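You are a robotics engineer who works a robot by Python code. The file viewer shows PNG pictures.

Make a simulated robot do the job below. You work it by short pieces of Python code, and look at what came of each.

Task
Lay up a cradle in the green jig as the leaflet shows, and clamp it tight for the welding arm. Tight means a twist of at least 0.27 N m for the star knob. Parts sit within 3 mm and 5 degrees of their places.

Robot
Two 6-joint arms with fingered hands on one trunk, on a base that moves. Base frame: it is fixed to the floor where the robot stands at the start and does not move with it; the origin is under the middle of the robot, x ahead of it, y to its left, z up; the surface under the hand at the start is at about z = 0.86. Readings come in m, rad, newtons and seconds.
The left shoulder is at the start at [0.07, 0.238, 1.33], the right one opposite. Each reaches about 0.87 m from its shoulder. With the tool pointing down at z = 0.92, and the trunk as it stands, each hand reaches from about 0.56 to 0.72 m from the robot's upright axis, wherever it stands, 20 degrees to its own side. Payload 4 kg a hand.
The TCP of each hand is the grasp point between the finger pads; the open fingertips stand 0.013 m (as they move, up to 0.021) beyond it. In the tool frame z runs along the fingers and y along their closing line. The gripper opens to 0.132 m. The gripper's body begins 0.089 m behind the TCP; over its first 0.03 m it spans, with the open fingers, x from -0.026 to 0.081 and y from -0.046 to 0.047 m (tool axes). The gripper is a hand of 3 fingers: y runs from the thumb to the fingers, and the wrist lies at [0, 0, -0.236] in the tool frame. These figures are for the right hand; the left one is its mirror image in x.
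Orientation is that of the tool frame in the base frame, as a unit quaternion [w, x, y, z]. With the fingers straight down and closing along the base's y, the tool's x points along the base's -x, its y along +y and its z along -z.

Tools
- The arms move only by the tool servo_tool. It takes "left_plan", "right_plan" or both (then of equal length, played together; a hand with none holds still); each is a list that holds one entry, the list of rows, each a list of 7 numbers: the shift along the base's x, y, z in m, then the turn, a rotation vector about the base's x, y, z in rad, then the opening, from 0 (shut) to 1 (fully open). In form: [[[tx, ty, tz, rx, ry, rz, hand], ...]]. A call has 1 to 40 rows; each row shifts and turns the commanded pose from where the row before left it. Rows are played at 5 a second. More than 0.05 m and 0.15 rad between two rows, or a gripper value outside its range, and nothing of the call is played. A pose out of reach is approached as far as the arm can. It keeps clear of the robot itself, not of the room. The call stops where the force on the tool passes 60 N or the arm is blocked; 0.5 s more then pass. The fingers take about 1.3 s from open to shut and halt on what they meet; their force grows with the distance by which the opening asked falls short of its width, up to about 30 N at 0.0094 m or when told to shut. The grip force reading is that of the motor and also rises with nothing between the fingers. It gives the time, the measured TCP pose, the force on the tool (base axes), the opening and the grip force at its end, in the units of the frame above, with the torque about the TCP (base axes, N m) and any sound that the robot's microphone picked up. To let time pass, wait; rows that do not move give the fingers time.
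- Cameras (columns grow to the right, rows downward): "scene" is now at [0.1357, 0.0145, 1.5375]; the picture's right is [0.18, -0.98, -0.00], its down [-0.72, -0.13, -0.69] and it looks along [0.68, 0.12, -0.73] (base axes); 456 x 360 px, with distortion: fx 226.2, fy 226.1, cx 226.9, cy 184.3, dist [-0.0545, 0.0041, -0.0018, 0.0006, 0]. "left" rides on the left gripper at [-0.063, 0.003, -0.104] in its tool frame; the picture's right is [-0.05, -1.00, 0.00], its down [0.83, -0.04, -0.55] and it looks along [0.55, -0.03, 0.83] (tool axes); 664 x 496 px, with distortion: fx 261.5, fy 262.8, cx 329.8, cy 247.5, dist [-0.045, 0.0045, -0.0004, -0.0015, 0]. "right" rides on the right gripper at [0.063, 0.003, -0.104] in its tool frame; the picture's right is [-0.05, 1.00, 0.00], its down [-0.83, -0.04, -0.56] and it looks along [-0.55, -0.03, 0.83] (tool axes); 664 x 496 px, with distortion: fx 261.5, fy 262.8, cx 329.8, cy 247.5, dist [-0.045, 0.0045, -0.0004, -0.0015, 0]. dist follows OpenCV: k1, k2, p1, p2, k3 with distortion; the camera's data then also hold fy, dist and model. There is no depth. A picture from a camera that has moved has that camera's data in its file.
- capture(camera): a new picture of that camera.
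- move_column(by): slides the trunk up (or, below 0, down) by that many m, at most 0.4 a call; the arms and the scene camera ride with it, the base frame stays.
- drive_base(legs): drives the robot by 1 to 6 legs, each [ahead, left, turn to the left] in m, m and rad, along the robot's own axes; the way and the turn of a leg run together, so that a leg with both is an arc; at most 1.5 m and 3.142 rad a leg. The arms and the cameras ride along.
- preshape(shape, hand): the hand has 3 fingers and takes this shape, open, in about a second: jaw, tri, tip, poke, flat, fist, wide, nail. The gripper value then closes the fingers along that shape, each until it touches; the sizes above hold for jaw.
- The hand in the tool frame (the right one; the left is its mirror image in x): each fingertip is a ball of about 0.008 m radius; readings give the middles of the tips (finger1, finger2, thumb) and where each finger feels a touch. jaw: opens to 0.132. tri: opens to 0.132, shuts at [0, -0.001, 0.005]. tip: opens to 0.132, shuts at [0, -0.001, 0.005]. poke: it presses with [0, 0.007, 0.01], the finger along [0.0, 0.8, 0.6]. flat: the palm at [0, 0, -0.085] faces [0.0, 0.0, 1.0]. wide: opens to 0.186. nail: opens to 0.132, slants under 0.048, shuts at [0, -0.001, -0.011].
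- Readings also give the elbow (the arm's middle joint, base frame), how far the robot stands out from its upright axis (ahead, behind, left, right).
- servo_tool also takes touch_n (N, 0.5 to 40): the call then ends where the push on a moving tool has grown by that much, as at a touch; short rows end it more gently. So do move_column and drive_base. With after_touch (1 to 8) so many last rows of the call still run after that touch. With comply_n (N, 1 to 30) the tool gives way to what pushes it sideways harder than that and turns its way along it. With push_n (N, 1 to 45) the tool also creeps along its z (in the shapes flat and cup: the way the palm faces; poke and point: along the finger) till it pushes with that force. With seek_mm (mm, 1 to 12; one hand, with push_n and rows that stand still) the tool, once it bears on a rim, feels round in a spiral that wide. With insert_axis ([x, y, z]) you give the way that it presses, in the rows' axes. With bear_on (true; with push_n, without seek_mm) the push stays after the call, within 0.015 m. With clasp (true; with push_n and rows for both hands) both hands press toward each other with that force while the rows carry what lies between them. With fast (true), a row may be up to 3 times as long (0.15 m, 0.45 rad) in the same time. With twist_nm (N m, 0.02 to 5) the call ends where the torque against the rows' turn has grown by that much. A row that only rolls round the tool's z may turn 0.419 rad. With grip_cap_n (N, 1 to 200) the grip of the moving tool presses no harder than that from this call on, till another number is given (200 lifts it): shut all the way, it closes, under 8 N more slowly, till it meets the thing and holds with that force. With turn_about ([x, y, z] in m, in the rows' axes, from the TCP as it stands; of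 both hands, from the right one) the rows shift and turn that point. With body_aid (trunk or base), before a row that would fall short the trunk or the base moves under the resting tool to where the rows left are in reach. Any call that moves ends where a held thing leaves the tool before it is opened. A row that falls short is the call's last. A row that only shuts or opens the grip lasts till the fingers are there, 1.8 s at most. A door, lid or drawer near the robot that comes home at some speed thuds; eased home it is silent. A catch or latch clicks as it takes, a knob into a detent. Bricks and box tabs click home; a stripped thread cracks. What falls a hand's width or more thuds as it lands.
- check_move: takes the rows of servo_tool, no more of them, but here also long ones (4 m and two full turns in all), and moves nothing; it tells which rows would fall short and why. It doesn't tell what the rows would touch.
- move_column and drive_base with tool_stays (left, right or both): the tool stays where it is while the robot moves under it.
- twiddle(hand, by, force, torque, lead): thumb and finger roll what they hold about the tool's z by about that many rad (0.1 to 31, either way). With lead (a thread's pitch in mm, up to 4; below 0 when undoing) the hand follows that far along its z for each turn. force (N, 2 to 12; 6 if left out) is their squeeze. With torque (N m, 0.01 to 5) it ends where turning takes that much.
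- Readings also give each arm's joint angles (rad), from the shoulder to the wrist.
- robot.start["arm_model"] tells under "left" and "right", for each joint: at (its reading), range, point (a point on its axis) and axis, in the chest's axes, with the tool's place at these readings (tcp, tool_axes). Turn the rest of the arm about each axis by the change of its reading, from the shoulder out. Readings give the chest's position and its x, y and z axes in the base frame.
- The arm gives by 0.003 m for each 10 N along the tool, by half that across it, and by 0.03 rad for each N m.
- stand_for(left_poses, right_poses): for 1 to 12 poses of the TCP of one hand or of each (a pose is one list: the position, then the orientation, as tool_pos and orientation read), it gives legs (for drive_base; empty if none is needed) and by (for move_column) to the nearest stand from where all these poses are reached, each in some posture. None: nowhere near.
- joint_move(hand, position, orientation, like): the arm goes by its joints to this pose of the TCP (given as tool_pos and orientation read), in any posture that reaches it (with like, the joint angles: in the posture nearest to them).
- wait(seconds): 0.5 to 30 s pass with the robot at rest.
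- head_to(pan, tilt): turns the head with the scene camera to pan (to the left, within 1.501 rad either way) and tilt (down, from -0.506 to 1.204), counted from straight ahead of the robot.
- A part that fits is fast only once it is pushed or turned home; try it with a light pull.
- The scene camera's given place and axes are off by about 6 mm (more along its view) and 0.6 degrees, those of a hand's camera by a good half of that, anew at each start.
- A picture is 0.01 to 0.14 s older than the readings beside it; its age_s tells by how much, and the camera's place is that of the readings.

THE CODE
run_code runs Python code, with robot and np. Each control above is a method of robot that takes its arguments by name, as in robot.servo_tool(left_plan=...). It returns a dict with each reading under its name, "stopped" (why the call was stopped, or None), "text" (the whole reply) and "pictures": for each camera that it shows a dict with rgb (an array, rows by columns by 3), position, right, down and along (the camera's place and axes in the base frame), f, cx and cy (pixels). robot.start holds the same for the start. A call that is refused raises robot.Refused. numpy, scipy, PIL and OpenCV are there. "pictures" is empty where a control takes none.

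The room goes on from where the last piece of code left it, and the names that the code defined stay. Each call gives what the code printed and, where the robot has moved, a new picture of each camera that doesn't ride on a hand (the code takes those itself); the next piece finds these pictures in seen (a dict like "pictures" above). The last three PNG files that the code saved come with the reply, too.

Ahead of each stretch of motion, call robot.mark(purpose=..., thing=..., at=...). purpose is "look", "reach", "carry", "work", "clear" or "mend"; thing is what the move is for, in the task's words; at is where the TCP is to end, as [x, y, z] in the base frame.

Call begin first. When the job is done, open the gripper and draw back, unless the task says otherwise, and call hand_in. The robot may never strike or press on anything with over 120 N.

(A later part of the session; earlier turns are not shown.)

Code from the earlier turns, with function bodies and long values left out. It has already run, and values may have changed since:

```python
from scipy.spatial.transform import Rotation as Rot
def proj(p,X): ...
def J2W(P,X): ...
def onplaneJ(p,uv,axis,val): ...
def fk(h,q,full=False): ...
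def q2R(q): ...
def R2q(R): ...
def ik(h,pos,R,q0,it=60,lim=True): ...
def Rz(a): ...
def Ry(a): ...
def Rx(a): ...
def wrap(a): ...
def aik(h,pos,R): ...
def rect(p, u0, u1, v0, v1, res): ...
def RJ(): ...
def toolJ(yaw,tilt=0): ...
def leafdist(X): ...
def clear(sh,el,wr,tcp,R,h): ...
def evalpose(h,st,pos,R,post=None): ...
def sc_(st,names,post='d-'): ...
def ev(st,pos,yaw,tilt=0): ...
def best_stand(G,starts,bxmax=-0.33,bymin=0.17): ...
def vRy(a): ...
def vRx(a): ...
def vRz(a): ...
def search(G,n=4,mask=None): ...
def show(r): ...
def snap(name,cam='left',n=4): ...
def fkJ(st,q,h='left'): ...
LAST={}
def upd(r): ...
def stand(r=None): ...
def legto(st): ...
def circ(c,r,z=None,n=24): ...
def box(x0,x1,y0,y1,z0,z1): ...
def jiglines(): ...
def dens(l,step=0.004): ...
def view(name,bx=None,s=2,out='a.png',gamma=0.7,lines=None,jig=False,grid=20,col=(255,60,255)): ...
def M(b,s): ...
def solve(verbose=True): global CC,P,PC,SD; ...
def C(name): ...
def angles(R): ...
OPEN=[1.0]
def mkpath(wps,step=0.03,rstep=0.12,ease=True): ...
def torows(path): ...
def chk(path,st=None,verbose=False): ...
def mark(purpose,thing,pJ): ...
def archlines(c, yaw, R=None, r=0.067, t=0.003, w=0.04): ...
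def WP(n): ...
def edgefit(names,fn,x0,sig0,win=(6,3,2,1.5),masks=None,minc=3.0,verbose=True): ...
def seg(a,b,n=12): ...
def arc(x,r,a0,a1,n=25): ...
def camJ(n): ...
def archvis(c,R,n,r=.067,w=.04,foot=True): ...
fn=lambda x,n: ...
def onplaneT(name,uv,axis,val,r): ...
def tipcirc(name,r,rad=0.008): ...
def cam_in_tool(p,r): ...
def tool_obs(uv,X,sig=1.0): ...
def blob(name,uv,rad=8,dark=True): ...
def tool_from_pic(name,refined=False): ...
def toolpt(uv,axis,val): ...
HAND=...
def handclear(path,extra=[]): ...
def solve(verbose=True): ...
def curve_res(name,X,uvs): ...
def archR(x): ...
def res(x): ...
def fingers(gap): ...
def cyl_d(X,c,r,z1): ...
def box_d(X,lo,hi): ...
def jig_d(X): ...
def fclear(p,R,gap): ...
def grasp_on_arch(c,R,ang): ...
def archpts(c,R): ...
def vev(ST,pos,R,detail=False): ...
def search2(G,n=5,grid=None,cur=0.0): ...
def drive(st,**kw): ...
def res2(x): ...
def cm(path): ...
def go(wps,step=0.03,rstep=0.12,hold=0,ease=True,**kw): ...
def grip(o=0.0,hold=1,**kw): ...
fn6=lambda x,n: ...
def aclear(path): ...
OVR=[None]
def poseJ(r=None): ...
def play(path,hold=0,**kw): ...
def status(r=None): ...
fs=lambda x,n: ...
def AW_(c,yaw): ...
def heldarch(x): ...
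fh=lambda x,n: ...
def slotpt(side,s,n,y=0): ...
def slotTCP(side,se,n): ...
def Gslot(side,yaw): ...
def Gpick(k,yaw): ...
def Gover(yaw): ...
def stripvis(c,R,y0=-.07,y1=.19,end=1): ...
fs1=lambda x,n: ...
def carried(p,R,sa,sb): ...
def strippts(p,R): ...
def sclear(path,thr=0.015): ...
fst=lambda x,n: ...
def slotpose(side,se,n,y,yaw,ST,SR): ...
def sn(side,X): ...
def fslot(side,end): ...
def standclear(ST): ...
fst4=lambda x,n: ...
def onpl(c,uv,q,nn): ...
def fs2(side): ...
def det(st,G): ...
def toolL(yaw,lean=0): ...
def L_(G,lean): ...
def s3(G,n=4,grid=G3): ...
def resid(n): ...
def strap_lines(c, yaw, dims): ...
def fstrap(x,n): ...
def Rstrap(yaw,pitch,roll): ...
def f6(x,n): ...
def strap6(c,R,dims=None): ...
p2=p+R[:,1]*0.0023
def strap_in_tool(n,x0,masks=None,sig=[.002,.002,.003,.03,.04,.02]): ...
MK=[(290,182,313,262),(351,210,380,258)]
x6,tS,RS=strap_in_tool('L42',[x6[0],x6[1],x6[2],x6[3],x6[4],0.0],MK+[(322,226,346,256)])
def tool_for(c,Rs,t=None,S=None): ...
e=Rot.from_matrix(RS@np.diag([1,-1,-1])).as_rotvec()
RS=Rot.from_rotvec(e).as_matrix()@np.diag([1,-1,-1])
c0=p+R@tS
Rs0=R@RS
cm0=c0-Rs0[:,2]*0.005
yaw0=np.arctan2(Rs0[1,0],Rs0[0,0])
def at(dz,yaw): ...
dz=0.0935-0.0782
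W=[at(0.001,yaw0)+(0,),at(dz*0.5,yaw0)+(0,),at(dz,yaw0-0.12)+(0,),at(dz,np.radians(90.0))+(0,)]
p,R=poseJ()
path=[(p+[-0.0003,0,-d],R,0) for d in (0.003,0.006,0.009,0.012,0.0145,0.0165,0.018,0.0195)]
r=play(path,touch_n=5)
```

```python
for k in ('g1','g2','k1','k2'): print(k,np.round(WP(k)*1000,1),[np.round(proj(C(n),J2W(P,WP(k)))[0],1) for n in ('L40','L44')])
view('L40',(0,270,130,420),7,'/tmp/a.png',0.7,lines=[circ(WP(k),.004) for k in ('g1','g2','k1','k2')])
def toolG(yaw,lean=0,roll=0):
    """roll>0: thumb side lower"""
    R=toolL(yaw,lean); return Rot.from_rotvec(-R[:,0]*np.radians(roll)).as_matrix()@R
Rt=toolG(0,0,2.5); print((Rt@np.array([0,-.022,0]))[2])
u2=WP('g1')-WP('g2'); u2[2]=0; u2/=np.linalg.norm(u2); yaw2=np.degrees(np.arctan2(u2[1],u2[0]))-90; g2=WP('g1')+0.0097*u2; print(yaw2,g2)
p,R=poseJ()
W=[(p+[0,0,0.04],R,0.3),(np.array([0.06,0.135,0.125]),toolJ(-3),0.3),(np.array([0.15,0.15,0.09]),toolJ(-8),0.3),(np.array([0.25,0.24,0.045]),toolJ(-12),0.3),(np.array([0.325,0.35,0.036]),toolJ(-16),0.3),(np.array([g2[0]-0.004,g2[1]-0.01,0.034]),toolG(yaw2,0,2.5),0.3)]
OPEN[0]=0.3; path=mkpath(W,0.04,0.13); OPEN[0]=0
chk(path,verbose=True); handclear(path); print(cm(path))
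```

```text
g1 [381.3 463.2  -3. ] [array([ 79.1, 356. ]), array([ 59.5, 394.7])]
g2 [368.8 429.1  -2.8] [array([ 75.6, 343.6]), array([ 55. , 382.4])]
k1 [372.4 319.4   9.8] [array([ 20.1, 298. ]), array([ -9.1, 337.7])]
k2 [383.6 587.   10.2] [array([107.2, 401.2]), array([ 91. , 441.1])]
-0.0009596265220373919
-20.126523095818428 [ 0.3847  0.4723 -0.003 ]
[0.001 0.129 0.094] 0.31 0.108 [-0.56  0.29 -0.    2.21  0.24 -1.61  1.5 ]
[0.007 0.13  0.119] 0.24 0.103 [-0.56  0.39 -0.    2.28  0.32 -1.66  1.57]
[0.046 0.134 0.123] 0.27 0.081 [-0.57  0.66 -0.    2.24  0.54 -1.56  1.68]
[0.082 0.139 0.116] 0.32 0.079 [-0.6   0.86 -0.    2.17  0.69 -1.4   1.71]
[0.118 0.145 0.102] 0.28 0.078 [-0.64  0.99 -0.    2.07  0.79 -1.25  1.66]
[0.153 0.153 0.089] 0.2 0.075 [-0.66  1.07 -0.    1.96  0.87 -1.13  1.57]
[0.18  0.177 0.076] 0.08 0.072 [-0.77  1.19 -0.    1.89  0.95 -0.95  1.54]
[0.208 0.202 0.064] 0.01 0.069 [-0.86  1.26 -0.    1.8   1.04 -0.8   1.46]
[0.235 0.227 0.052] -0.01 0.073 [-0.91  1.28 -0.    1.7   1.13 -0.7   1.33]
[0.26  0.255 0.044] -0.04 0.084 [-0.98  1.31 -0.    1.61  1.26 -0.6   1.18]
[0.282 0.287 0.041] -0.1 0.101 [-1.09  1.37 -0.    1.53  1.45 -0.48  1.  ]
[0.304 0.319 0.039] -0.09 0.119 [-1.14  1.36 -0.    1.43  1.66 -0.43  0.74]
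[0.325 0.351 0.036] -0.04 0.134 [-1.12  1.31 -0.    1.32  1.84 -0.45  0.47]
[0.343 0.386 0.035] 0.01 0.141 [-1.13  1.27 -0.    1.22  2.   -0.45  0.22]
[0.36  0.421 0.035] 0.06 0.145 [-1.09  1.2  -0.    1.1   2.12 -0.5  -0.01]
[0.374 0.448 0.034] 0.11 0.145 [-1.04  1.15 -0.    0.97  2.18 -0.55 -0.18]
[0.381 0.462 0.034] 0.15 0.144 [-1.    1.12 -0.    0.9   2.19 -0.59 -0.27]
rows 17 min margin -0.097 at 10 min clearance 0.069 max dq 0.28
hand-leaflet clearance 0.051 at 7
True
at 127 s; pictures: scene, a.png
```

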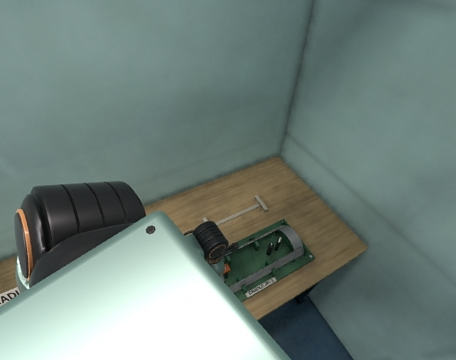

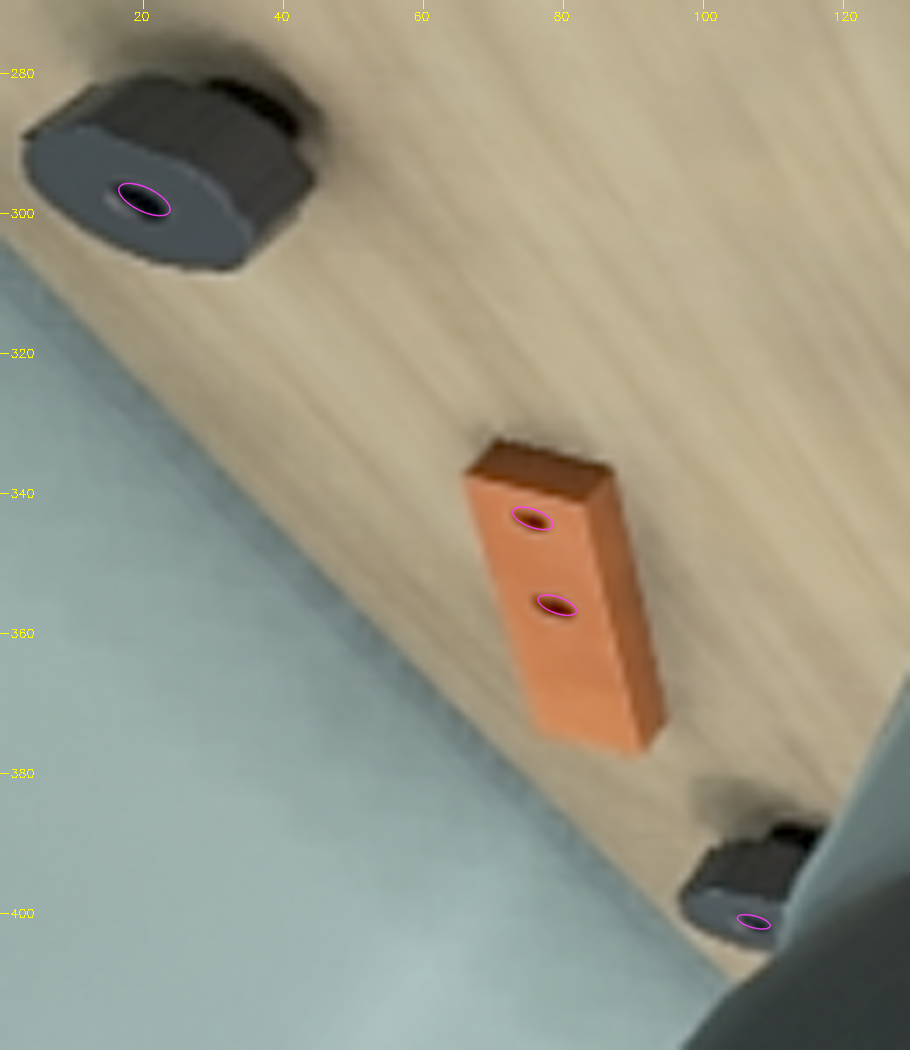

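```python
m=M((0,270),7)
print([np.round(onplaneJ(C('L40'),m(*q),2,-0.012),4) for q in [(0,236),(230,480),(500,752),(728,982)]])
p,R=poseJ()
def tj(yaw,tilt=0,roll=0): return Ry(-np.radians(tilt))@toolG(yaw,0,roll)
W=[(p+[0,0,0.04],R,0.3),(np.array([0.07,0.13,0.122]),tj(-3,3),0.3),(np.array([0.17,0.15,0.085]),tj(-8,10),0.3),(np.array([0.27,0.24,0.05]),tj(-12,13),0.3),(np.array([0.335,0.35,0.04]),tj(-16,9),0.3),(np.array([g2[0]-0.004,g2[1]-0.01,0.03]),toolG(yaw2,0,2.5),0.3)]
OPEN[0]=0.3; path=mkpath(W,0.04,0.13); OPEN[0]=0
chk(path,verbose=True); handclear(path); print(cm(path))
Rg=toolG(yaw2,0,2.5); pg=np.array([g2[0],g2[1],0.001])
S=fingers(0.037); print('fingers max x',((pg+S[:,:3]@Rg.T)[:,0]+S[:,3]).max(), [np.round((pg+Rg@np.array(c))[0]+rad,3) for c,rad in HAND])
```

```text
[array([ 0.449 ,  0.3583, -0.012 ]), array([ 0.45  ,  0.4365, -0.012 ]), array([ 0.4494,  0.5512, -0.012 ]), array([ 0.451 ,  0.6844, -0.012 ])]
[0.001 0.129 0.093] 0.31 0.108 [-0.56  0.29 -0.    2.2   0.24 -1.6   1.5 ]
[0.005 0.129 0.118] 0.24 0.106 [-0.55  0.36 -0.    2.28  0.3  -1.67  1.56]
[0.042 0.13  0.12 ] 0.27 0.082 [-0.55  0.57 -0.    2.24  0.44 -1.61  1.64]
[0.078 0.132 0.119] 0.3 0.076 [-0.56  0.73 -0.    2.19  0.54 -1.52  1.68]
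[0.112 0.138 0.106] 0.28 0.07 [-0.59  0.83 -0.    2.12  0.57 -1.41  1.67]
[0.146 0.145 0.094] 0.25 0.063 [-0.61  0.9  -0.    2.05  0.58 -1.32  1.64]
[0.178 0.157 0.082] 0.23 0.058 [-0.65  0.97 -0.    1.98  0.6  -1.21  1.62]
[0.205 0.181 0.073] 0.18 0.055 [-0.76  1.09 -0.    1.92  0.64 -1.05  1.65]
[0.231 0.205 0.063] 0.09 0.048 [-0.85  1.18 -0.    1.85  0.67 -0.9   1.67]
[0.258 0.229 0.054] 0.03 0.048 [-0.93  1.24 -0.    1.78  0.69 -0.77  1.66]
[0.28  0.258 0.048] -0.05 0.055 [-1.04  1.32 -0.    1.7   0.74 -0.61  1.67]
[0.299 0.289 0.046] -0.17 0.073 [-1.2   1.44 -0.    1.63  0.79 -0.41  1.71]
[0.318 0.321 0.043] -0.2 0.096 [-1.3   1.47 -0.    1.54  0.93 -0.27  1.59]
[0.336 0.353 0.04 ] -0.13 0.116 [-1.27  1.4  -0.    1.43  1.35 -0.23  1.07]
[0.35  0.387 0.037] -0.07 0.132 [-1.22  1.31 -0.    1.3   1.83 -0.28  0.45]
[0.364 0.421 0.034] 0.02 0.14 [-1.13  1.21 -0.    1.14  2.08 -0.4   0.05]
[0.375 0.449 0.031] 0.12 0.141 [-1.03  1.14 -0.    0.98  2.15 -0.53 -0.17]
[0.381 0.462 0.03 ] 0.17 0.14 [-0.97  1.1  -0.    0.88  2.16 -0.6  -0.26]
rows 18 min margin -0.203 at 12 min clearance 0.048 max dq 0.62
hand-leaflet clearance 0.028 at 9
left hand would fall short: row 13, 14, 15, 16 (row 13: joint 1 at its end (1 is at the shoulder); short by 0.037 m and 0.035 rad; another posture of the arm reaches the last pose; with body_aid the robot looks for a place from which the rows are in reach)
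left fingertips at the last pose, as now bent (base frame): [[0.642, 0.445, 0.897], [0.644, 0.469, 0.897], [0.608, 0.46, 0.898]]
False
fingers max x 0.44504348943870803 [np.float64(0.459), np.float64(0.346), np.float64(0.43), np.float64(0.428), np.float64(0.382), np.float64(0.416), np.float64(0.45)]
at 127 s; pictures: scene
```

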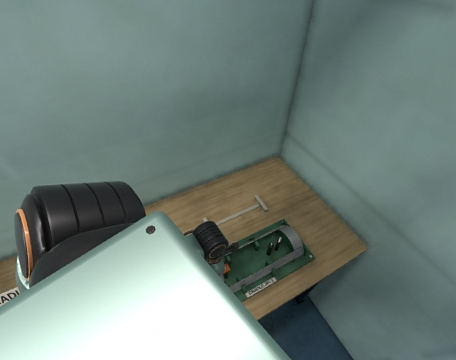

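```python
st=stand()
for z in (0.03,0.04,0.06):
    print('z',z,'   x:',np.arange(0.2,0.39,0.03).round(2))
    for y in np.arange(0.0,0.48,0.06):
        print('%.2f'%y,np.array([vev(st,[x,y,z],toolJ(-20))[0] for x in np.arange(0.2,0.39,0.03)]).round(2))
```

```text
z 0.03    x: [0.2  0.23 0.26 0.29 0.32 0.35 0.38]
0.00 [ 0.15  0.18  0.22  0.28  0.25  0.04 -0.25]
0.06 [0.1  0.13 0.17 0.22 0.26 0.29 0.1 ]
0.12 [0.12 0.18 0.23 0.26 0.3  0.32 0.28]
0.18 [0.15 0.22 0.28 0.29 0.29 0.31 0.34]
0.24 [0.11 0.13 0.13 0.14 0.17 0.2  0.24]
0.30 [-0.01 -0.04 -0.03  0.01  0.06  0.11  0.17]
0.36 [-0.26 -0.25 -0.19 -0.08  0.    0.07  0.13]
0.42 [-0.37 -0.35 -0.29 -0.2  -0.07  0.08  0.15]
z 0.04    x: [0.2  0.23 0.26 0.29 0.32 0.35 0.38]
0.00 [ 0.15  0.18  0.22  0.27  0.29  0.12 -0.21]
0.06 [0.12 0.15 0.19 0.24 0.27 0.33 0.16]
0.12 [0.16 0.21 0.26 0.3  0.33 0.35 0.32]
0.18 [0.18 0.25 0.24 0.24 0.26 0.28 0.31]
0.24 [0.08 0.05 0.05 0.07 0.11 0.15 0.2 ]
0.30 [-0.2  -0.26 -0.19 -0.1  -0.02  0.05  0.12]
0.36 [-0.41 -0.38 -0.36 -0.34 -0.1  -0.    0.08]
0.42 [-0.58 -0.56 -0.54 -0.36 -0.19 -0.01  0.1 ]
z 0.06    x: [0.2  0.23 0.26 0.29 0.32 0.35 0.38]
0.00 [ 0.16  0.19  0.23  0.27  0.34  0.22 -0.1 ]
0.06 [0.17 0.2  0.24 0.28 0.31 0.35 0.25]
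0.12 [0.24 0.28 0.33 0.33 0.34 0.35 0.37]
0.18 [0.16 0.13 0.13 0.14 0.17 0.2  0.24]
0.24 [-0.3  -0.3  -0.25 -0.13 -0.04  0.04  0.11]
0.30 [-0.3  -0.3  -0.3  -0.3  -0.3  -0.14 -0.  ]
0.36 [-0.4  -0.38 -0.36 -0.34 -0.32 -0.3  -0.06]
0.42 [-0.59 -0.56 -0.54 -0.52 -0.5  -0.32 -0.03]
at 127 s; pictures: none, as the robot has not moved
```

```python
p,R=poseJ()
pp=np.array([g2[0]-0.005,g2[1]-0.012,0.03])
W=[(p+[0,0,0.038],R,0.3),(np.array([0.06,0.128,0.122]),toolJ(-3),0.3),(np.array([0.17,0.135,0.085]),toolJ(-7),0.3),(np.array([0.28,0.18,0.05]),toolJ(-11),0.3),(np.array([0.35,0.26,0.038]),toolJ(-15),0.3),(np.array([0.372,0.35,0.034]),toolG(-18,0,1.5),0.29),(pp,toolG(yaw2,0,2.5),0.28)]
OPEN[0]=0.3; path=mkpath(W,0.04,0.13); OPEN[0]=0
chk(path); handclear(path)
path=[(p,R,0.3)]+path
if cm(path):
    mark('clear','orange strap',p+[0,0,0.038]); 
    r=play(path[:1],hold=0)
    mark('reach','second orange strap',pp)
    r=play(path[1:])
snap('L45'); view('L45',None,2,'/tmp/a.png',0.8,lines=[circ(WP(k),.004) for k in ('g1','g2','k1','k2')])
```

```text
rows 19 min margin 0.079 at 14 min clearance 0.074 max dq 0.24
hand-leaflet clearance 0.092 at 4
t 128.4 stop None | J [ -0.1 129.9  77.7] ang [-0.56  0.32 -1.19] | F_J [-0.2  0.4  0.9] T_J [-0.05  0.    0.02] | gap 0.0395 grip 0.1 | dz 0.159 {}
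t 133.3 stop None | J [380.4 460.6  29.9] ang [-20.2    1.9   -1.22] | F_J [-0.4  0.1 -0.5] T_J [-0.03  0.03  0.  ] | gap 0.0378 grip 0.1 | dz 0.16 {}
at 133 s; pictures: scene, a.png
```

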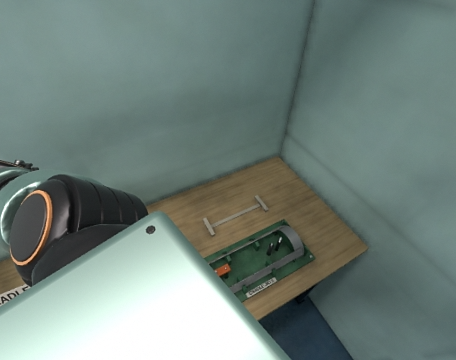

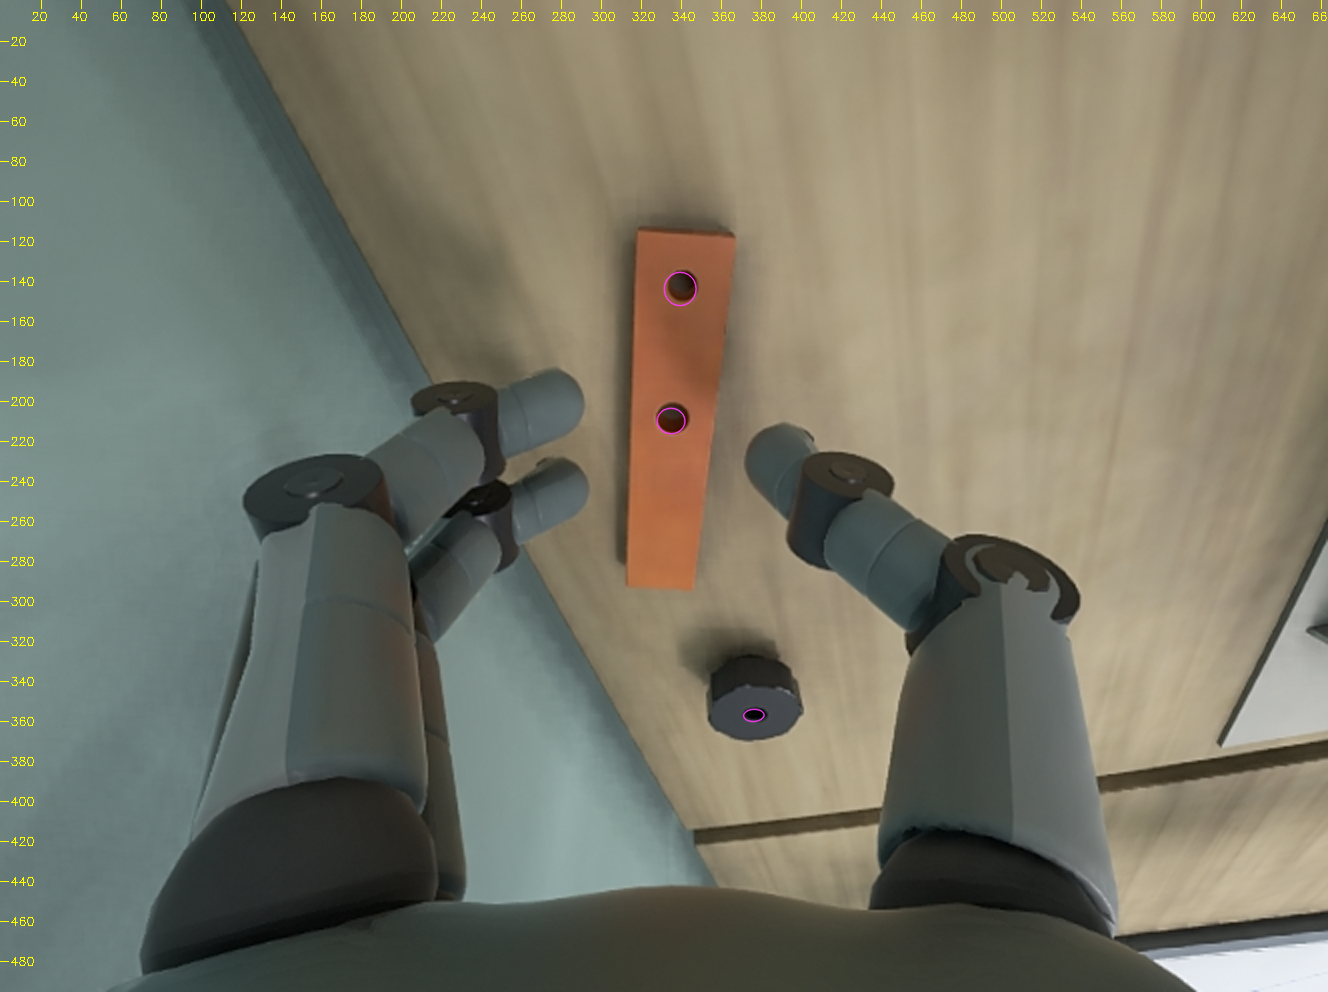

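```python
n='L45'; g1=WP('g1')
x2=edgefit([n],f6,[g1[0],g1[1],-0.0025,np.radians(yaw2+90),0,0],[.002,.002,.002,.03,.005,.005],win=(4,2,1.5,1)); print(np.degrees(x2[3:]))
u2=np.array([np.cos(x2[3]),np.sin(x2[3]),0]); yaw2=np.degrees(x2[3])-90
Rg=toolG(yaw2,0,2.5); ztab=x2[2]-0.010
cg=x2[:3]+0.0097*u2; pg=cg+[0,0,-0.002]-Rg@np.array([0,-0.0007,0.004]); print(np.round(pg*1000,1))
print(np.round(poseJ()[0]*1000,1),np.round(tool_from_pic(n)[0]*1000,1))
OVR[0]=tool_from_pic(n)
path=mkpath([(pg+[0,0,0.014],Rg,0.27),(pg+[0,0,0.004],Rg,0.26)],0.012,0.1); chk(path); print(cm(path))
mark('reach','second orange strap',pg)
r=play(path)
p,R=poseJ()
r=play([(p+[0,0,-d],R,0.26) for d in (0.002,0.0035,0.005,0.0065,0.008)],touch_n=5)
print(r['left_fingertips'])
snap('L46'); view('L46',(100,60,480,340),3,'/tmp/a.png',0.8,lines=f6(x2,n))
```

```text
fit [ 0.3805  0.4622 -0.002   1.2161  0.0056 -0.0002] ± [0.     0.0001 0.0003 0.0011 0.0038 0.0049] n [154] med res px 0.17
[69.6748  0.3229 -0.0097]
[384.3 471.1   0.1]
[380.4 460.6  29.9] [381.1 458.8  29.6]
rows 5 min margin 0.188 at 4 min clearance 0.112 max dq 0.06
True
t 134.6 stop None | J [383.3 472.    3.6] ang [-20.04   2.51  -0.65] | F_J [-0.5  0.5  0. ] T_J [-0.03 -0.02  0.  ] | gap 0.0354 grip 0.1 | dz 0.16 {}
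t 135.9 stop stopped in row 4 (left hand): the force on the tool changed by as much as was asked; the commanded pose now lies on the row's line, as far along as the tool got | J [384.2 472.5   2.7] ang [-20.21   2.46  -0.55] | F_J [-0.7  0.4  1.3] T_J [0.02 0.09 0.02] | gap 0.0347 grip 0.0 | dz 0.16 {'left_touch': [None, None, [-0.0022, -0.0292, 0.0139]]}
[[-0.0116, 0.0248, 0.0054], [0.0119, 0.0246, 0.0046], [0.0004, -0.0258, 0.0035]]
at 136 s; pictures: scene, a.png
```

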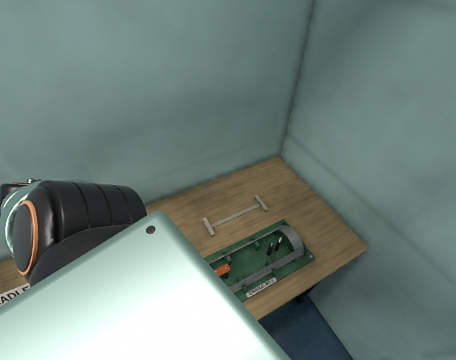

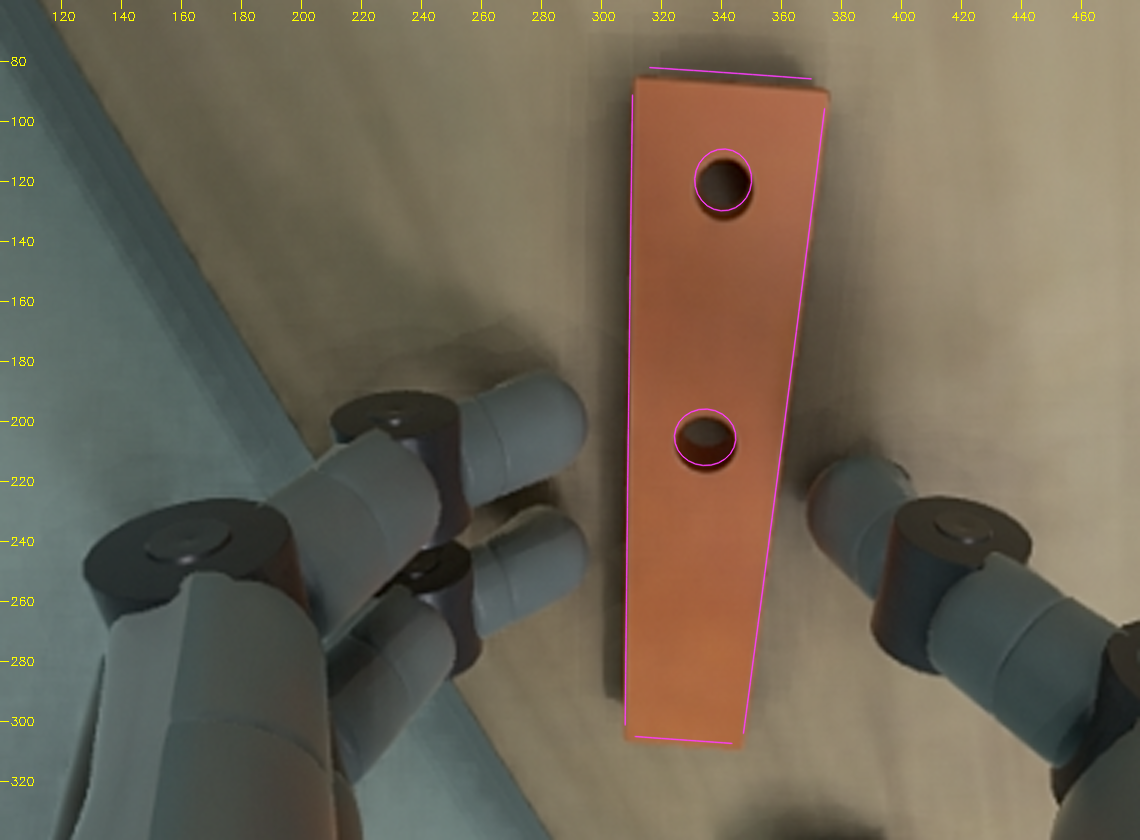

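```python
p,R=poseJ(); R0_=toolG(yaw2,0,0); pn=p+[-0.026,0,0.024]
path=mkpath([(p+[0,0,0.014],R,0.26),(pn,R0_,0.26)],0.012,0.1); chk(path); print(cm(path))
mark('mend','second orange strap',pn)
r=play(path)
r=upd(robot.preshape(shape='nail',hand='left')); OPEN[0]=1.0; status(); print(r['left_fingertips'],r['left_shape']); print(r['text'][-400:])
pq=np.array([pg[0],pg[1],0.022])
path=[(pn,R0_,0.62),(pn+(pq-pn)*0.15,R0_,0.36),(pn+(pq-pn)*0.4,R0_,0.27),(pn+(pq-pn)*0.7,R0_,0.26),(pq,R0_,0.26)]
mark('reach','second orange strap',pg)
r=play(path,hold=1); print(r['left_fingertips'])
snap('L47'); view('L47',(100,60,560,400),3,'/tmp/a.png',0.8,lines=f6(x2,n))
```

```text
rows 6 min margin 0.129 at 5 min clearance 0.114 max dq 0.07
True
t 137.5 stop None | J [358.2 471.1  26.7] ang [-20.38   0.31  -0.1 ] | F_J [0.4 0.2 0.4] T_J [ 0.06 -0.01 -0.01] | gap 0.0347 grip 0.1 | dz 0.16 {}
t 138.4 stop None | J [358.4 471.   26.5] ang [-20.38   0.21  -0.15] | F_J [-0.1 -0.6  0.7] T_J [ 0.02  0.03 -0.01] | gap 0.1317 grip 0.0 | dz 0.16 {}
[[-0.012, 0.0719, 0.0059], [0.0115, 0.0732, 0.0062], [0.0005, -0.0741, 0.0056]] nail
ght_joint angles: [-0.216, 2.416, 0.0, 2.101, -0.892, 0.983, 1.986]
right_elbow: [-0.332, -0.2458, 1.718]
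trunk travel left (down, up): [-0.935, 0.005]
robot x, y, heading: [-0.0094, 0.1091, -1.054]
stands out: [0.463, 0.268, 0.789, 0.526]
chest position: [-0.014, 0.1101, 1.4893]
chest axes: [[0.4965, -0.868, -0.0008], [0.868, 0.4965, -0.0008], [0.001, -0.0003, 1.0]]
head pan, tilt: [0.852, 0.848]
t 140.1 stop None | J [384.  472.7  22. ] ang [-20.38   0.05  -0.1 ] | F_J [ 0.3  1.1 -0.1] T_J [ 0.03 -0.01 -0.01] | gap 0.0487 grip 0.0 | dz 0.16 {}
[[-0.0121, 0.0275, -0.0109], [0.0119, 0.0276, -0.0109], [0.0001, -0.0339, -0.0081]]
at 140 s; pictures: scene, a.png
```

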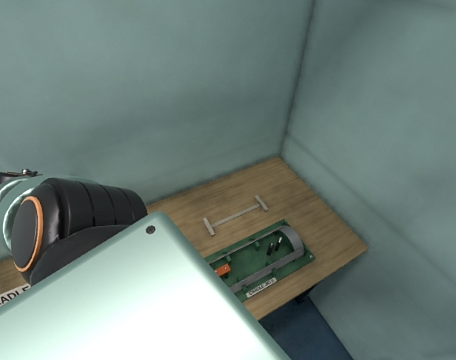

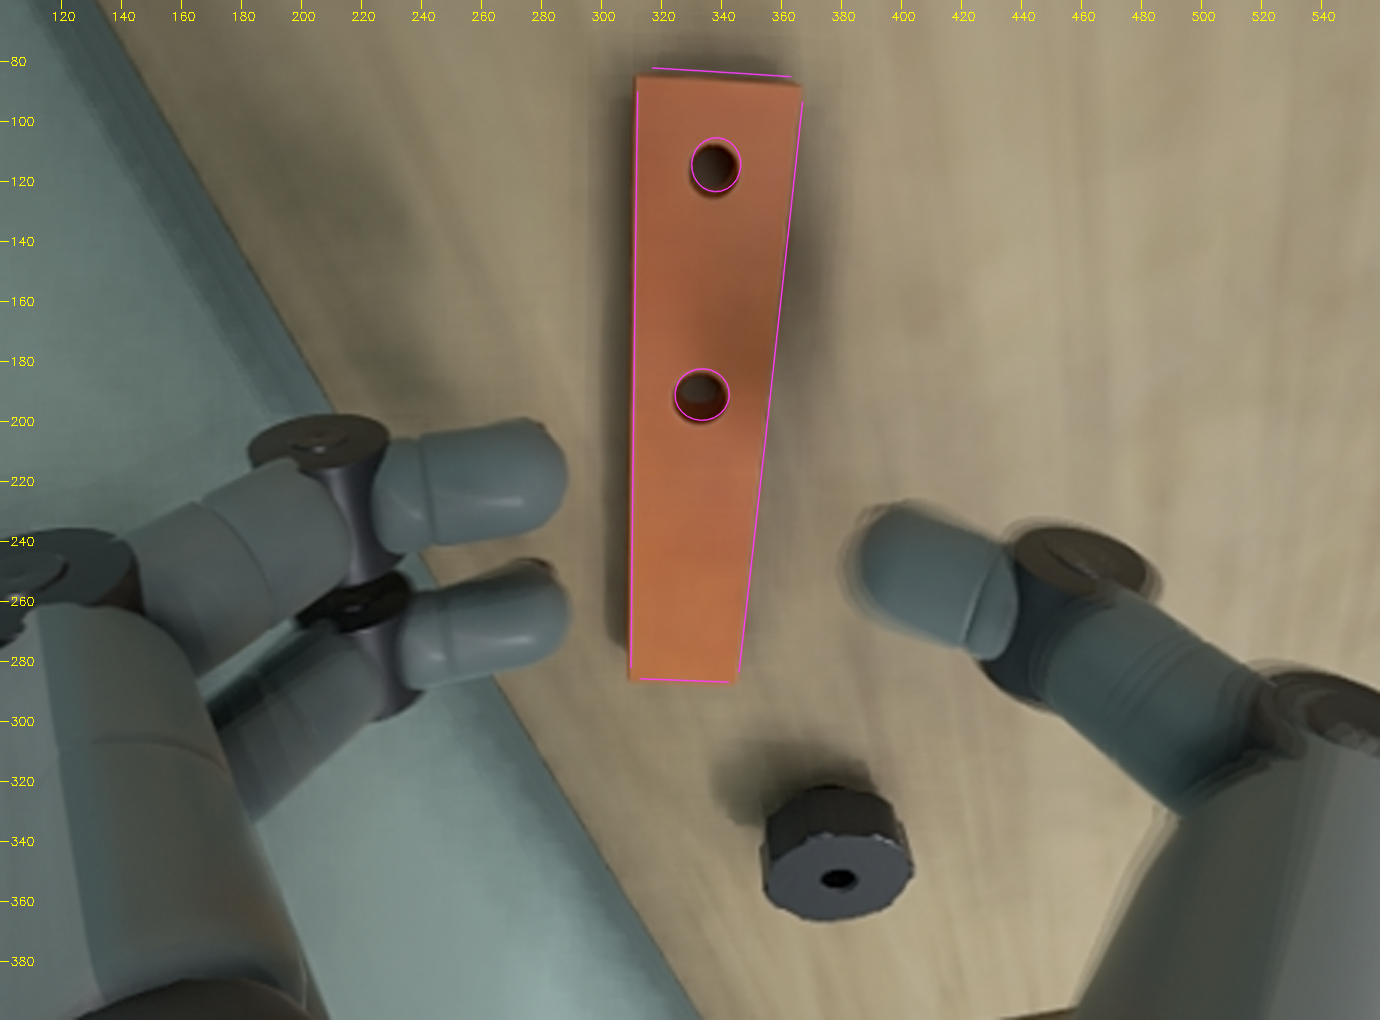

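```python
r=robot.capture(camera='left'); print({k:r[k] for k in r if k.startswith('left') or k=='t'})
upd(r); snap('L47'); view('L47',(40,60,620,440),2,'/tmp/a.png',0.8)
x2=edgefit(['L47'],f6,x2,[.002,.002,.002,.03,.005,.005],win=(4,2,1.5,1)); print(np.degrees(x2[3:]))
pt,Rt=tool_from_pic('L47'); print(np.round(pt*1000,1),np.round(Rt.T@(x2[:3]-pt)*1000,1))
print(vev(stand(),[pg[0],pg[1],-0.016],R0_,True))
```

```text
{}
fit [ 0.381   0.463  -0.0023  1.2164  0.0053  0.001 ] ± [0.     0.0001 0.0002 0.001  0.0029 0.005 ] n [154] med res px 0.18
[69.6926  0.3037  0.0587]
[384.6 471.6  21.9] [-9.3 -0.4 24.2]
(array([-0.1351]), array([[-0.3149,  0.8979, -0.    ,  0.207 ,  1.81  , -0.8716, -0.5823]]), array([0.0858]))
at 140 s; pictures: a.png
```

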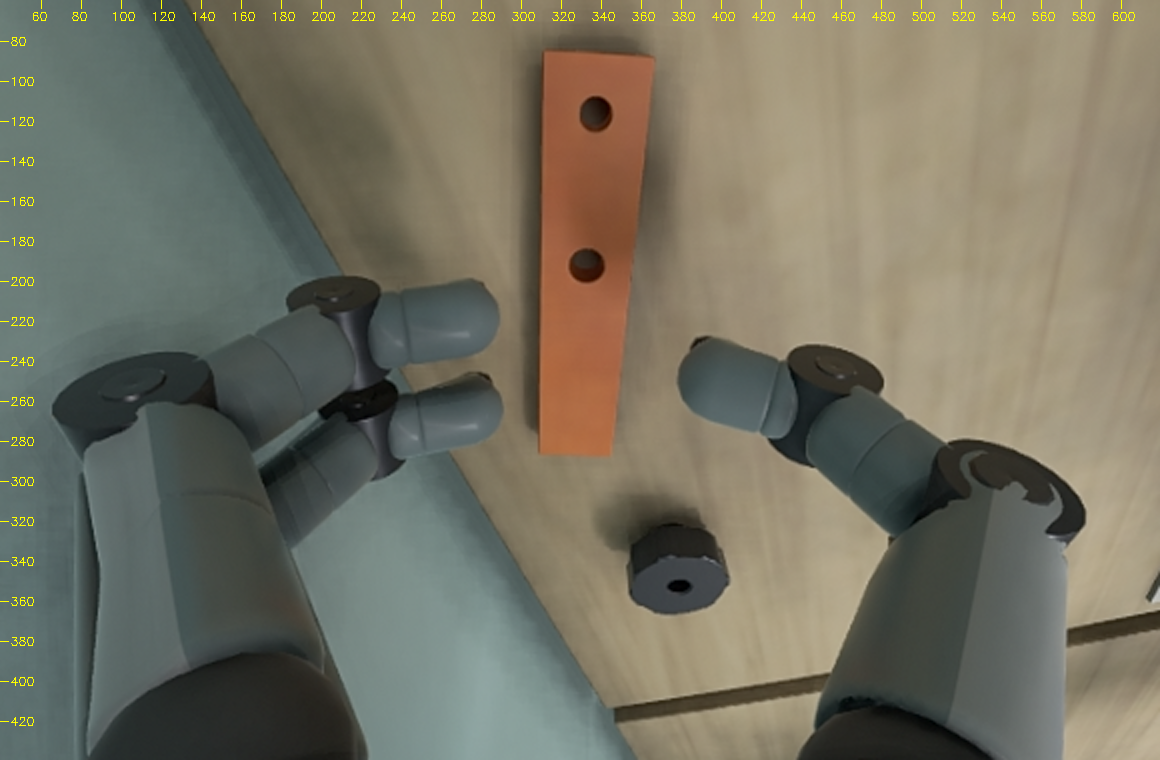

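```python
kn=toolpt((67,265),0,-0.022); print(kn,(pt+Rt@kn).round(4))
for dz in (0.16,0.14,0.13,0.12):
    st=stand(); st[3]=dz
    G=[([pg[0],pg[1],-0.014],R0_),([0.38,0.45,0.015],R0_),([0.37,0.35,0.022],toolJ(-30)),([0.35,0.26,0.024],toolJ(-45)),([0.28,0.12,0.04],toolJ(-90)),([0.15,-0.06,0.09],toolJ(-140)),([0,-0.138,0.102],toolJ(-180)),([0,-0.138,0.062],toolJ(-180))]
    print(dz,np.array([vev(st,*g)[0] for g in G]).round(2), vev(st,*G[0],True)[1].round(2))
```

```text
[-0.022   0.064  -0.0586] [0.4368 0.4287 0.0805]
0.16 [-0.06  0.23  0.16  0.2   0.28  0.25  0.08  0.09] [[-0.4   0.91 -0.    0.31  1.84 -0.85 -0.52]]
0.14 [0.14 0.15 0.04 0.1  0.29 0.19 0.08 0.08] [[-0.66  0.98 -0.    0.6   1.95 -0.78 -0.36]]
0.13 [ 0.2   0.1  -0.03  0.03  0.3   0.16  0.08  0.08] [[-0.75  1.02 -0.    0.68  2.01 -0.75 -0.32]]
0.12 [ 0.22  0.02 -0.13 -0.04  0.26  0.14  0.08  0.08] [[-0.84  1.05 -0.    0.75  2.07 -0.73 -0.3 ]]
at 140 s; pictures: none, as the robot has not moved
```

```python
mark('reach','second orange strap',[pg[0],pg[1],-0.013])
r=upd(robot.move_column(by=-0.02)); status(); print(r['left_fingertips'])
p,R=poseJ()
path=[(p+[0,0,-d],R,0.26) for d in (0.004,0.008,0.011,0.013,0.0145,0.016,0.0175,0.019)]
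print(cm(path))
r=play(path,touch_n=3); print(r['left_fingertips'])
snap('L48'); view('L48',(100,60,560,400),3,'/tmp/a.png',0.8,lines=f6(x2,n))
x2b=edgefit(['L48'],f6,x2,[.002,.002,.002,.03,.005,.005],win=(5,2,1.5,1)); pt,Rt=tool_from_pic('L48'); print(np.round(pt*1000,1),np.round(Rt.T@(x2b[:3]-pt)*1000,1))
```

```text
t 141.3 stop None | J [383.8 472.7   1.7] ang [-20.54   0.05  -0.1 ] | F_J [-0.5  0.6  0.2] T_J [-0.01 -0.02  0.  ] | gap 0.0342 grip 0.0 | dz 0.142 {'taken': ''}
[[-0.0118, 0.0251, -0.0117], [0.0121, 0.025, -0.0105], [-0.0004, -0.0269, -0.0122]]
True
t 143.6 stop stopped in row 8 (left hand): the force on the tool changed by as much as was asked; the commanded pose now lies on the row's line, as far along as the tool got | J [384.1 472.  -15.1] ang [-20.54   0.15  -0.05] | F_J [-0.5 -0.3  1.2] T_J [-0.02 -0.02 -0.01] | gap 0.0342 grip 0.0 | dz 0.142 {'left_touch': [None, [0.0117, 0.0197, -0.0033], None]}
[[-0.0118, 0.0251, -0.0117], [0.0121, 0.025, -0.0105], [-0.0004, -0.0269, -0.0122]]
fit [ 0.3813  0.4634 -0.0009  1.2145  0.0027  0.0019] ± [0.     0.     0.0001 0.0008 0.002  0.0048] n [154] med res px 0.2
[385.5 471.3 -13.7] [ -8.9  -1.1 -12.7]
at 144 s; pictures: scene, a.png
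```

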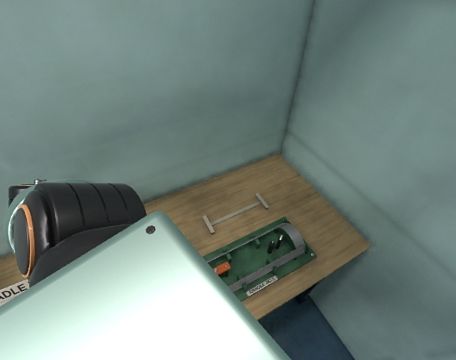

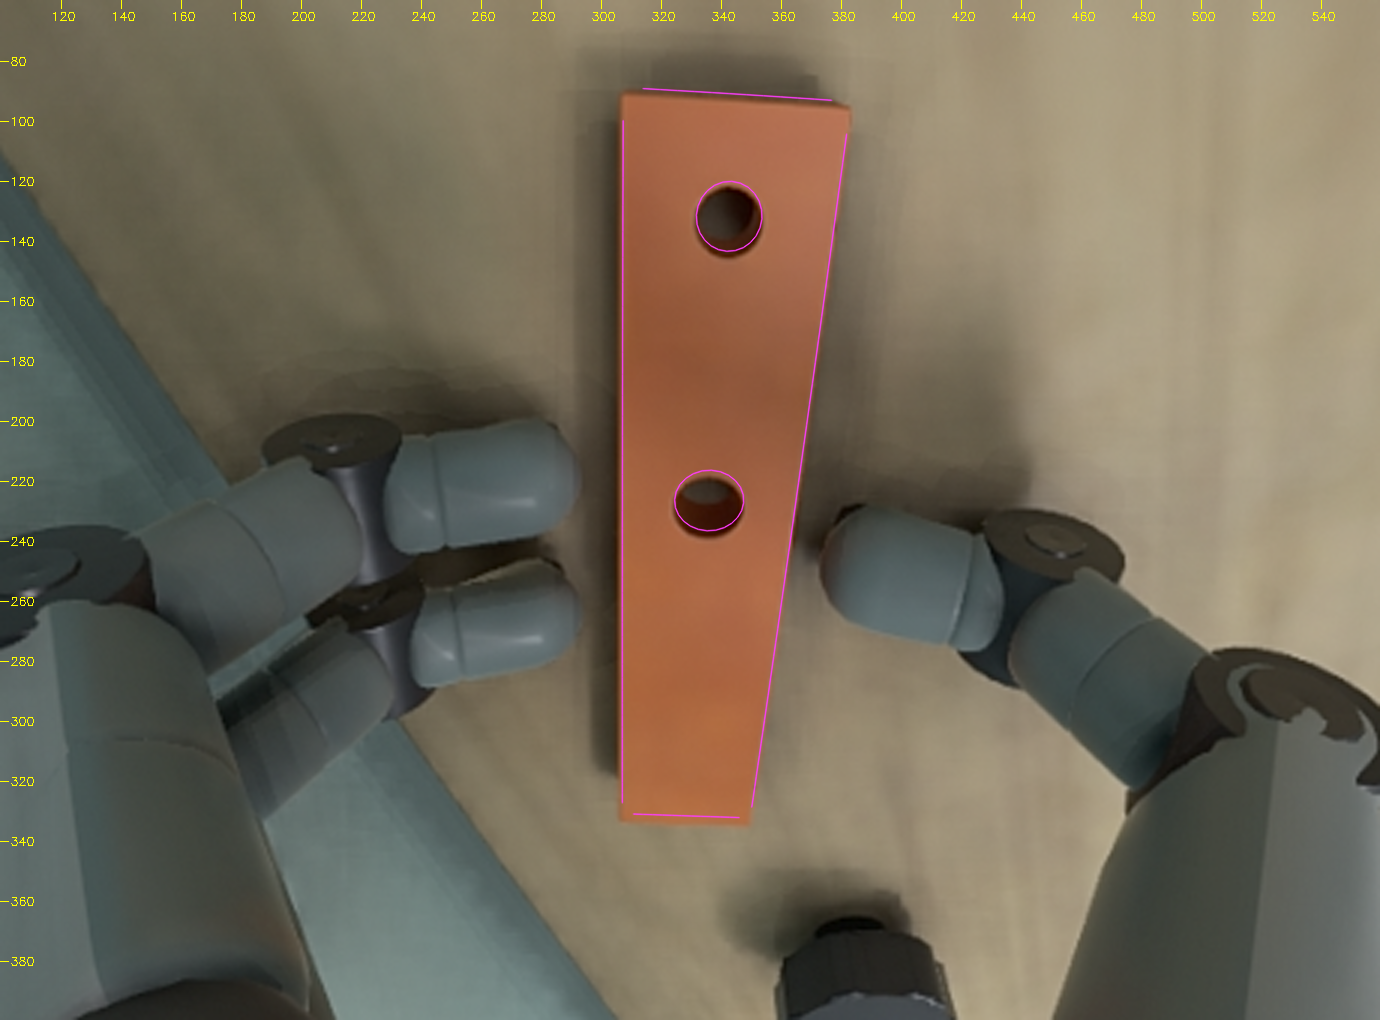

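```python
p,R=poseJ()
mark('reach','second orange strap',p)
r=play([(p,R,0.26),(p,R,0.26),(p,R,0.0)],hold=2,grip_cap_n=18,push_n=5); print(r['left_fingertips'])
snap('L49'); view('L49',(100,60,560,400),3,'/tmp/a.png',0.8)
MK2=[(280,195,313,295),(352,222,390,282)]
x2c,tS,RS=strap_in_tool('L49',x2b,MK2)
```

```text
t 145.3 stop None | J [384.4 471.8 -16. ] ang [-20.38   0.05  -0.1 ] | F_J [0.3 0.  4. ] T_J [ 0.    0.01 -0.03] | gap 0.0215 grip 17.5 | dz 0.142 {'left_touch': [[-0.0118, 0.0126, -0.0105], [0.0119, 0.0119, -0.0109], [-0.0005, -0.0136, -0.0111]]}
[[-0.0119, 0.0169, -0.0116], [0.0119, 0.0166, -0.0119], [-0.0009, -0.0187, -0.0129]]
fit [ 0.3811  0.4626 -0.0022  1.2107 -0.0009  0.0086] ± [0.     0.     0.0001 0.0009 0.0022 0.0119] n [124] med res px 0.21
hole in tool [ -8.97  -1.4  -14.34] rot [0.59 0.08 0.16]
at 145 s; pictures: scene, a.png
```

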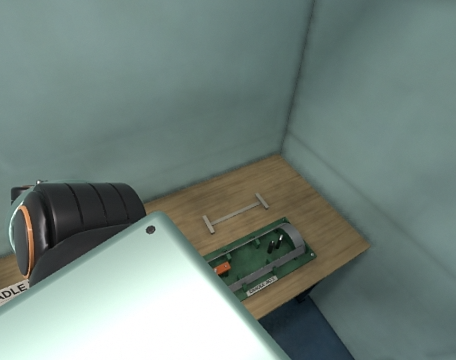

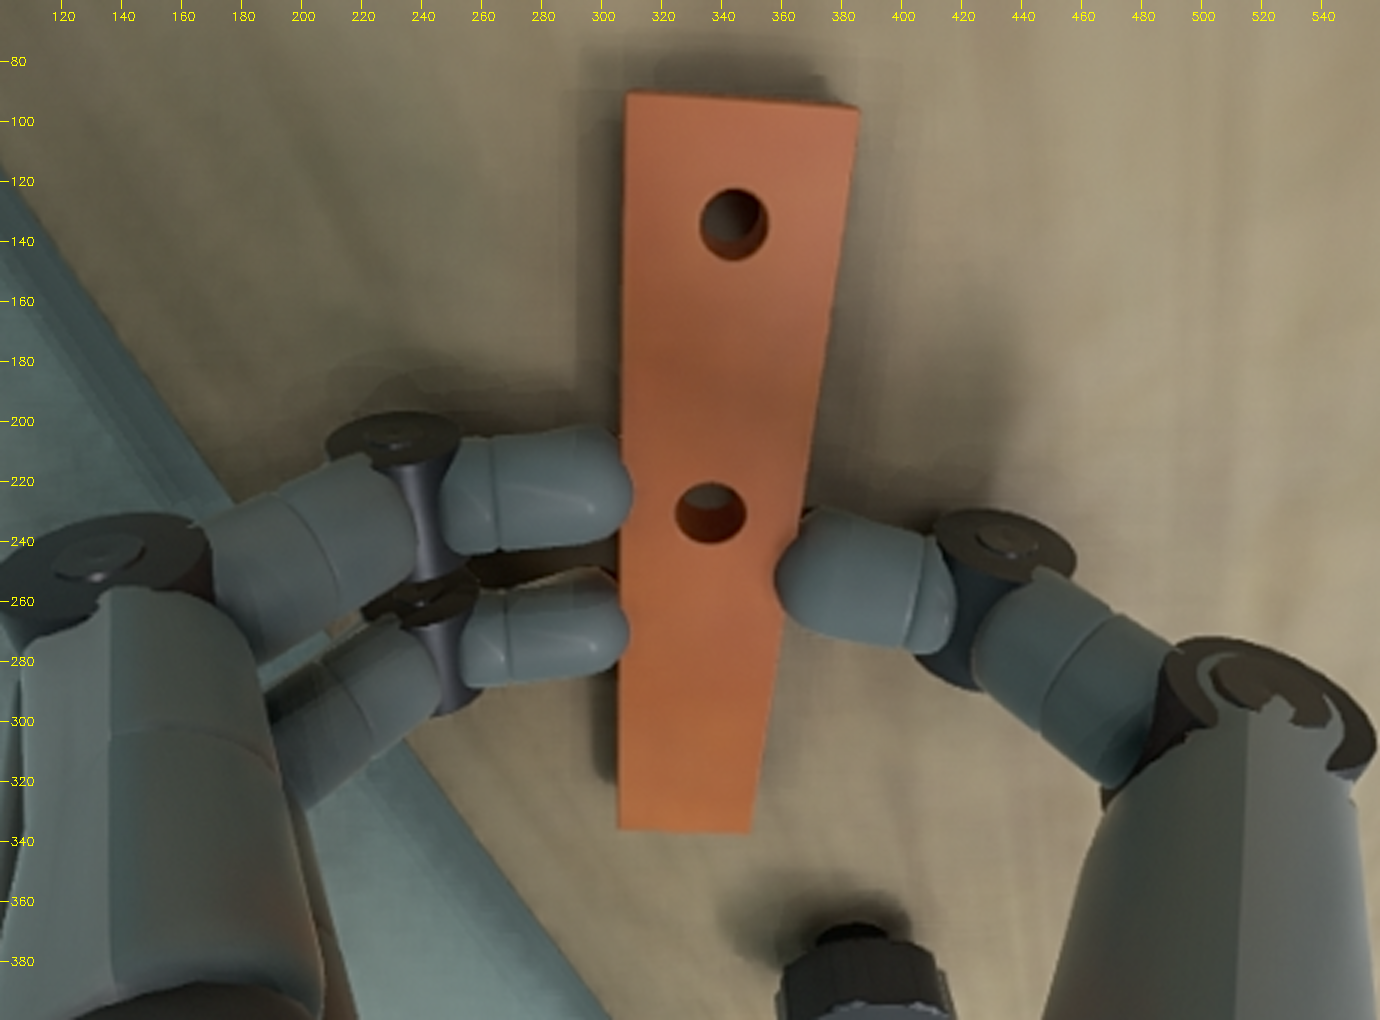

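```python
mark('carry','second orange strap',[0,-P['sy']-0.009,0.10])
r=upd(robot.move_column(by=0.018)); status(); print(r['left_fingertips'])
snap('L50'); view('L50',(100,60,560,400),2,'/tmp/a.png',0.8)
x2d,tS,RS=strap_in_tool('L50',x2c+[0,0,0.018,0,0,0],MK2)
```

```text
t 146.3 stop None | J [383.1 471.2  -0.6] ang [-20.38   0.05  -0.1 ] | F_J [0.3 0.  4. ] T_J [ 0.01 -0.01  0.01] | gap 0.0189 grip 18.5 | dz 0.159 {'left_touch': [[-0.0113, 0.0103, -0.01], [0.012, 0.0117, -0.0106], [0.0, -0.0133, -0.0125]]}
[[-0.0115, 0.0177, -0.011], [0.0117, 0.0178, -0.011], [-0.0009, -0.0187, -0.0129]]
fit [ 0.3822  0.4641  0.0126  1.2029 -0.0241  0.0036] ± [0.0001 0.0001 0.0003 0.0045 0.0048 0.0142] n [36] med res px 0.16
hole in tool [ -8.77   1.9  -11.66] rot [0.25 1.35 0.66]
at 146 s; pictures: scene, a.png
```

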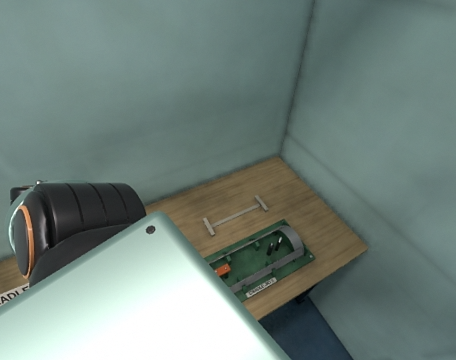

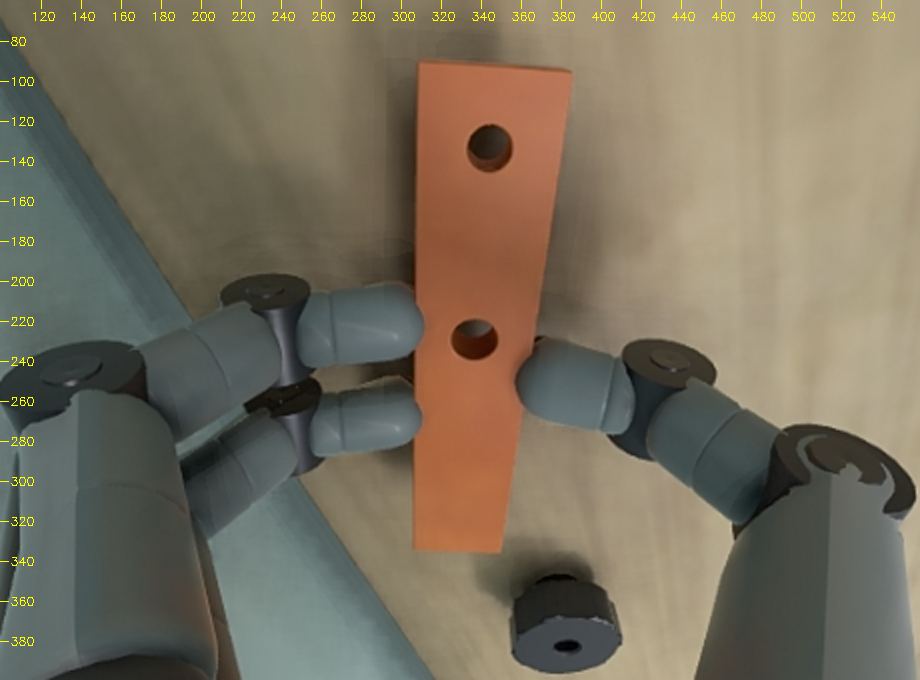

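```python
def upd2(r):
    for k in list(LAST):
        if k not in robot.start: del LAST[k]
    upd(r); status(); return r
upd2(r)
def guess(n,t,S):
    pt,Rt=tool_from_pic(n,True); e=Rot.from_matrix(Rt@S).as_euler('ZYX'); return np.r_[pt+Rt@t,e]
_,tS,RS=strap_in_tool('L49',x2c,MK2)
x2d,tS2,RS2=strap_in_tool('L50',guess('L50',tS,RS),MK2)
```

```text
t 146.3 stop None | J [383.1 471.2  -0.6] ang [-20.38   0.05  -0.1 ] | F_J [ 0.7 -0.3 -2.1] T_J [ 0.01 -0.01  0.01] | gap 0.0189 grip 18.5 | dz 0.159 {'left_touch': [[-0.0113, 0.0103, -0.01], [0.012, 0.0117, -0.0106], [0.0, -0.0133, -0.0125]]}
fit [ 0.3811  0.4626 -0.0022  1.2107 -0.0008  0.0105] ± [0.     0.     0.0001 0.0009 0.0022 0.0117] n [125] med res px 0.22
hole in tool [ -8.97  -1.39 -14.34] rot [0.7  0.07 0.16]
fit [ 0.3789  0.4652  0.0141  1.2131 -0.002   0.0174] ± [0.     0.0001 0.0001 0.001  0.0023 0.0121] n [118] med res px 0.21
hole in tool [ -8.93  -1.58 -13.23] rot [1.05 0.08 0.07]
at 146 s; pictures: none, as the robot has not moved
```

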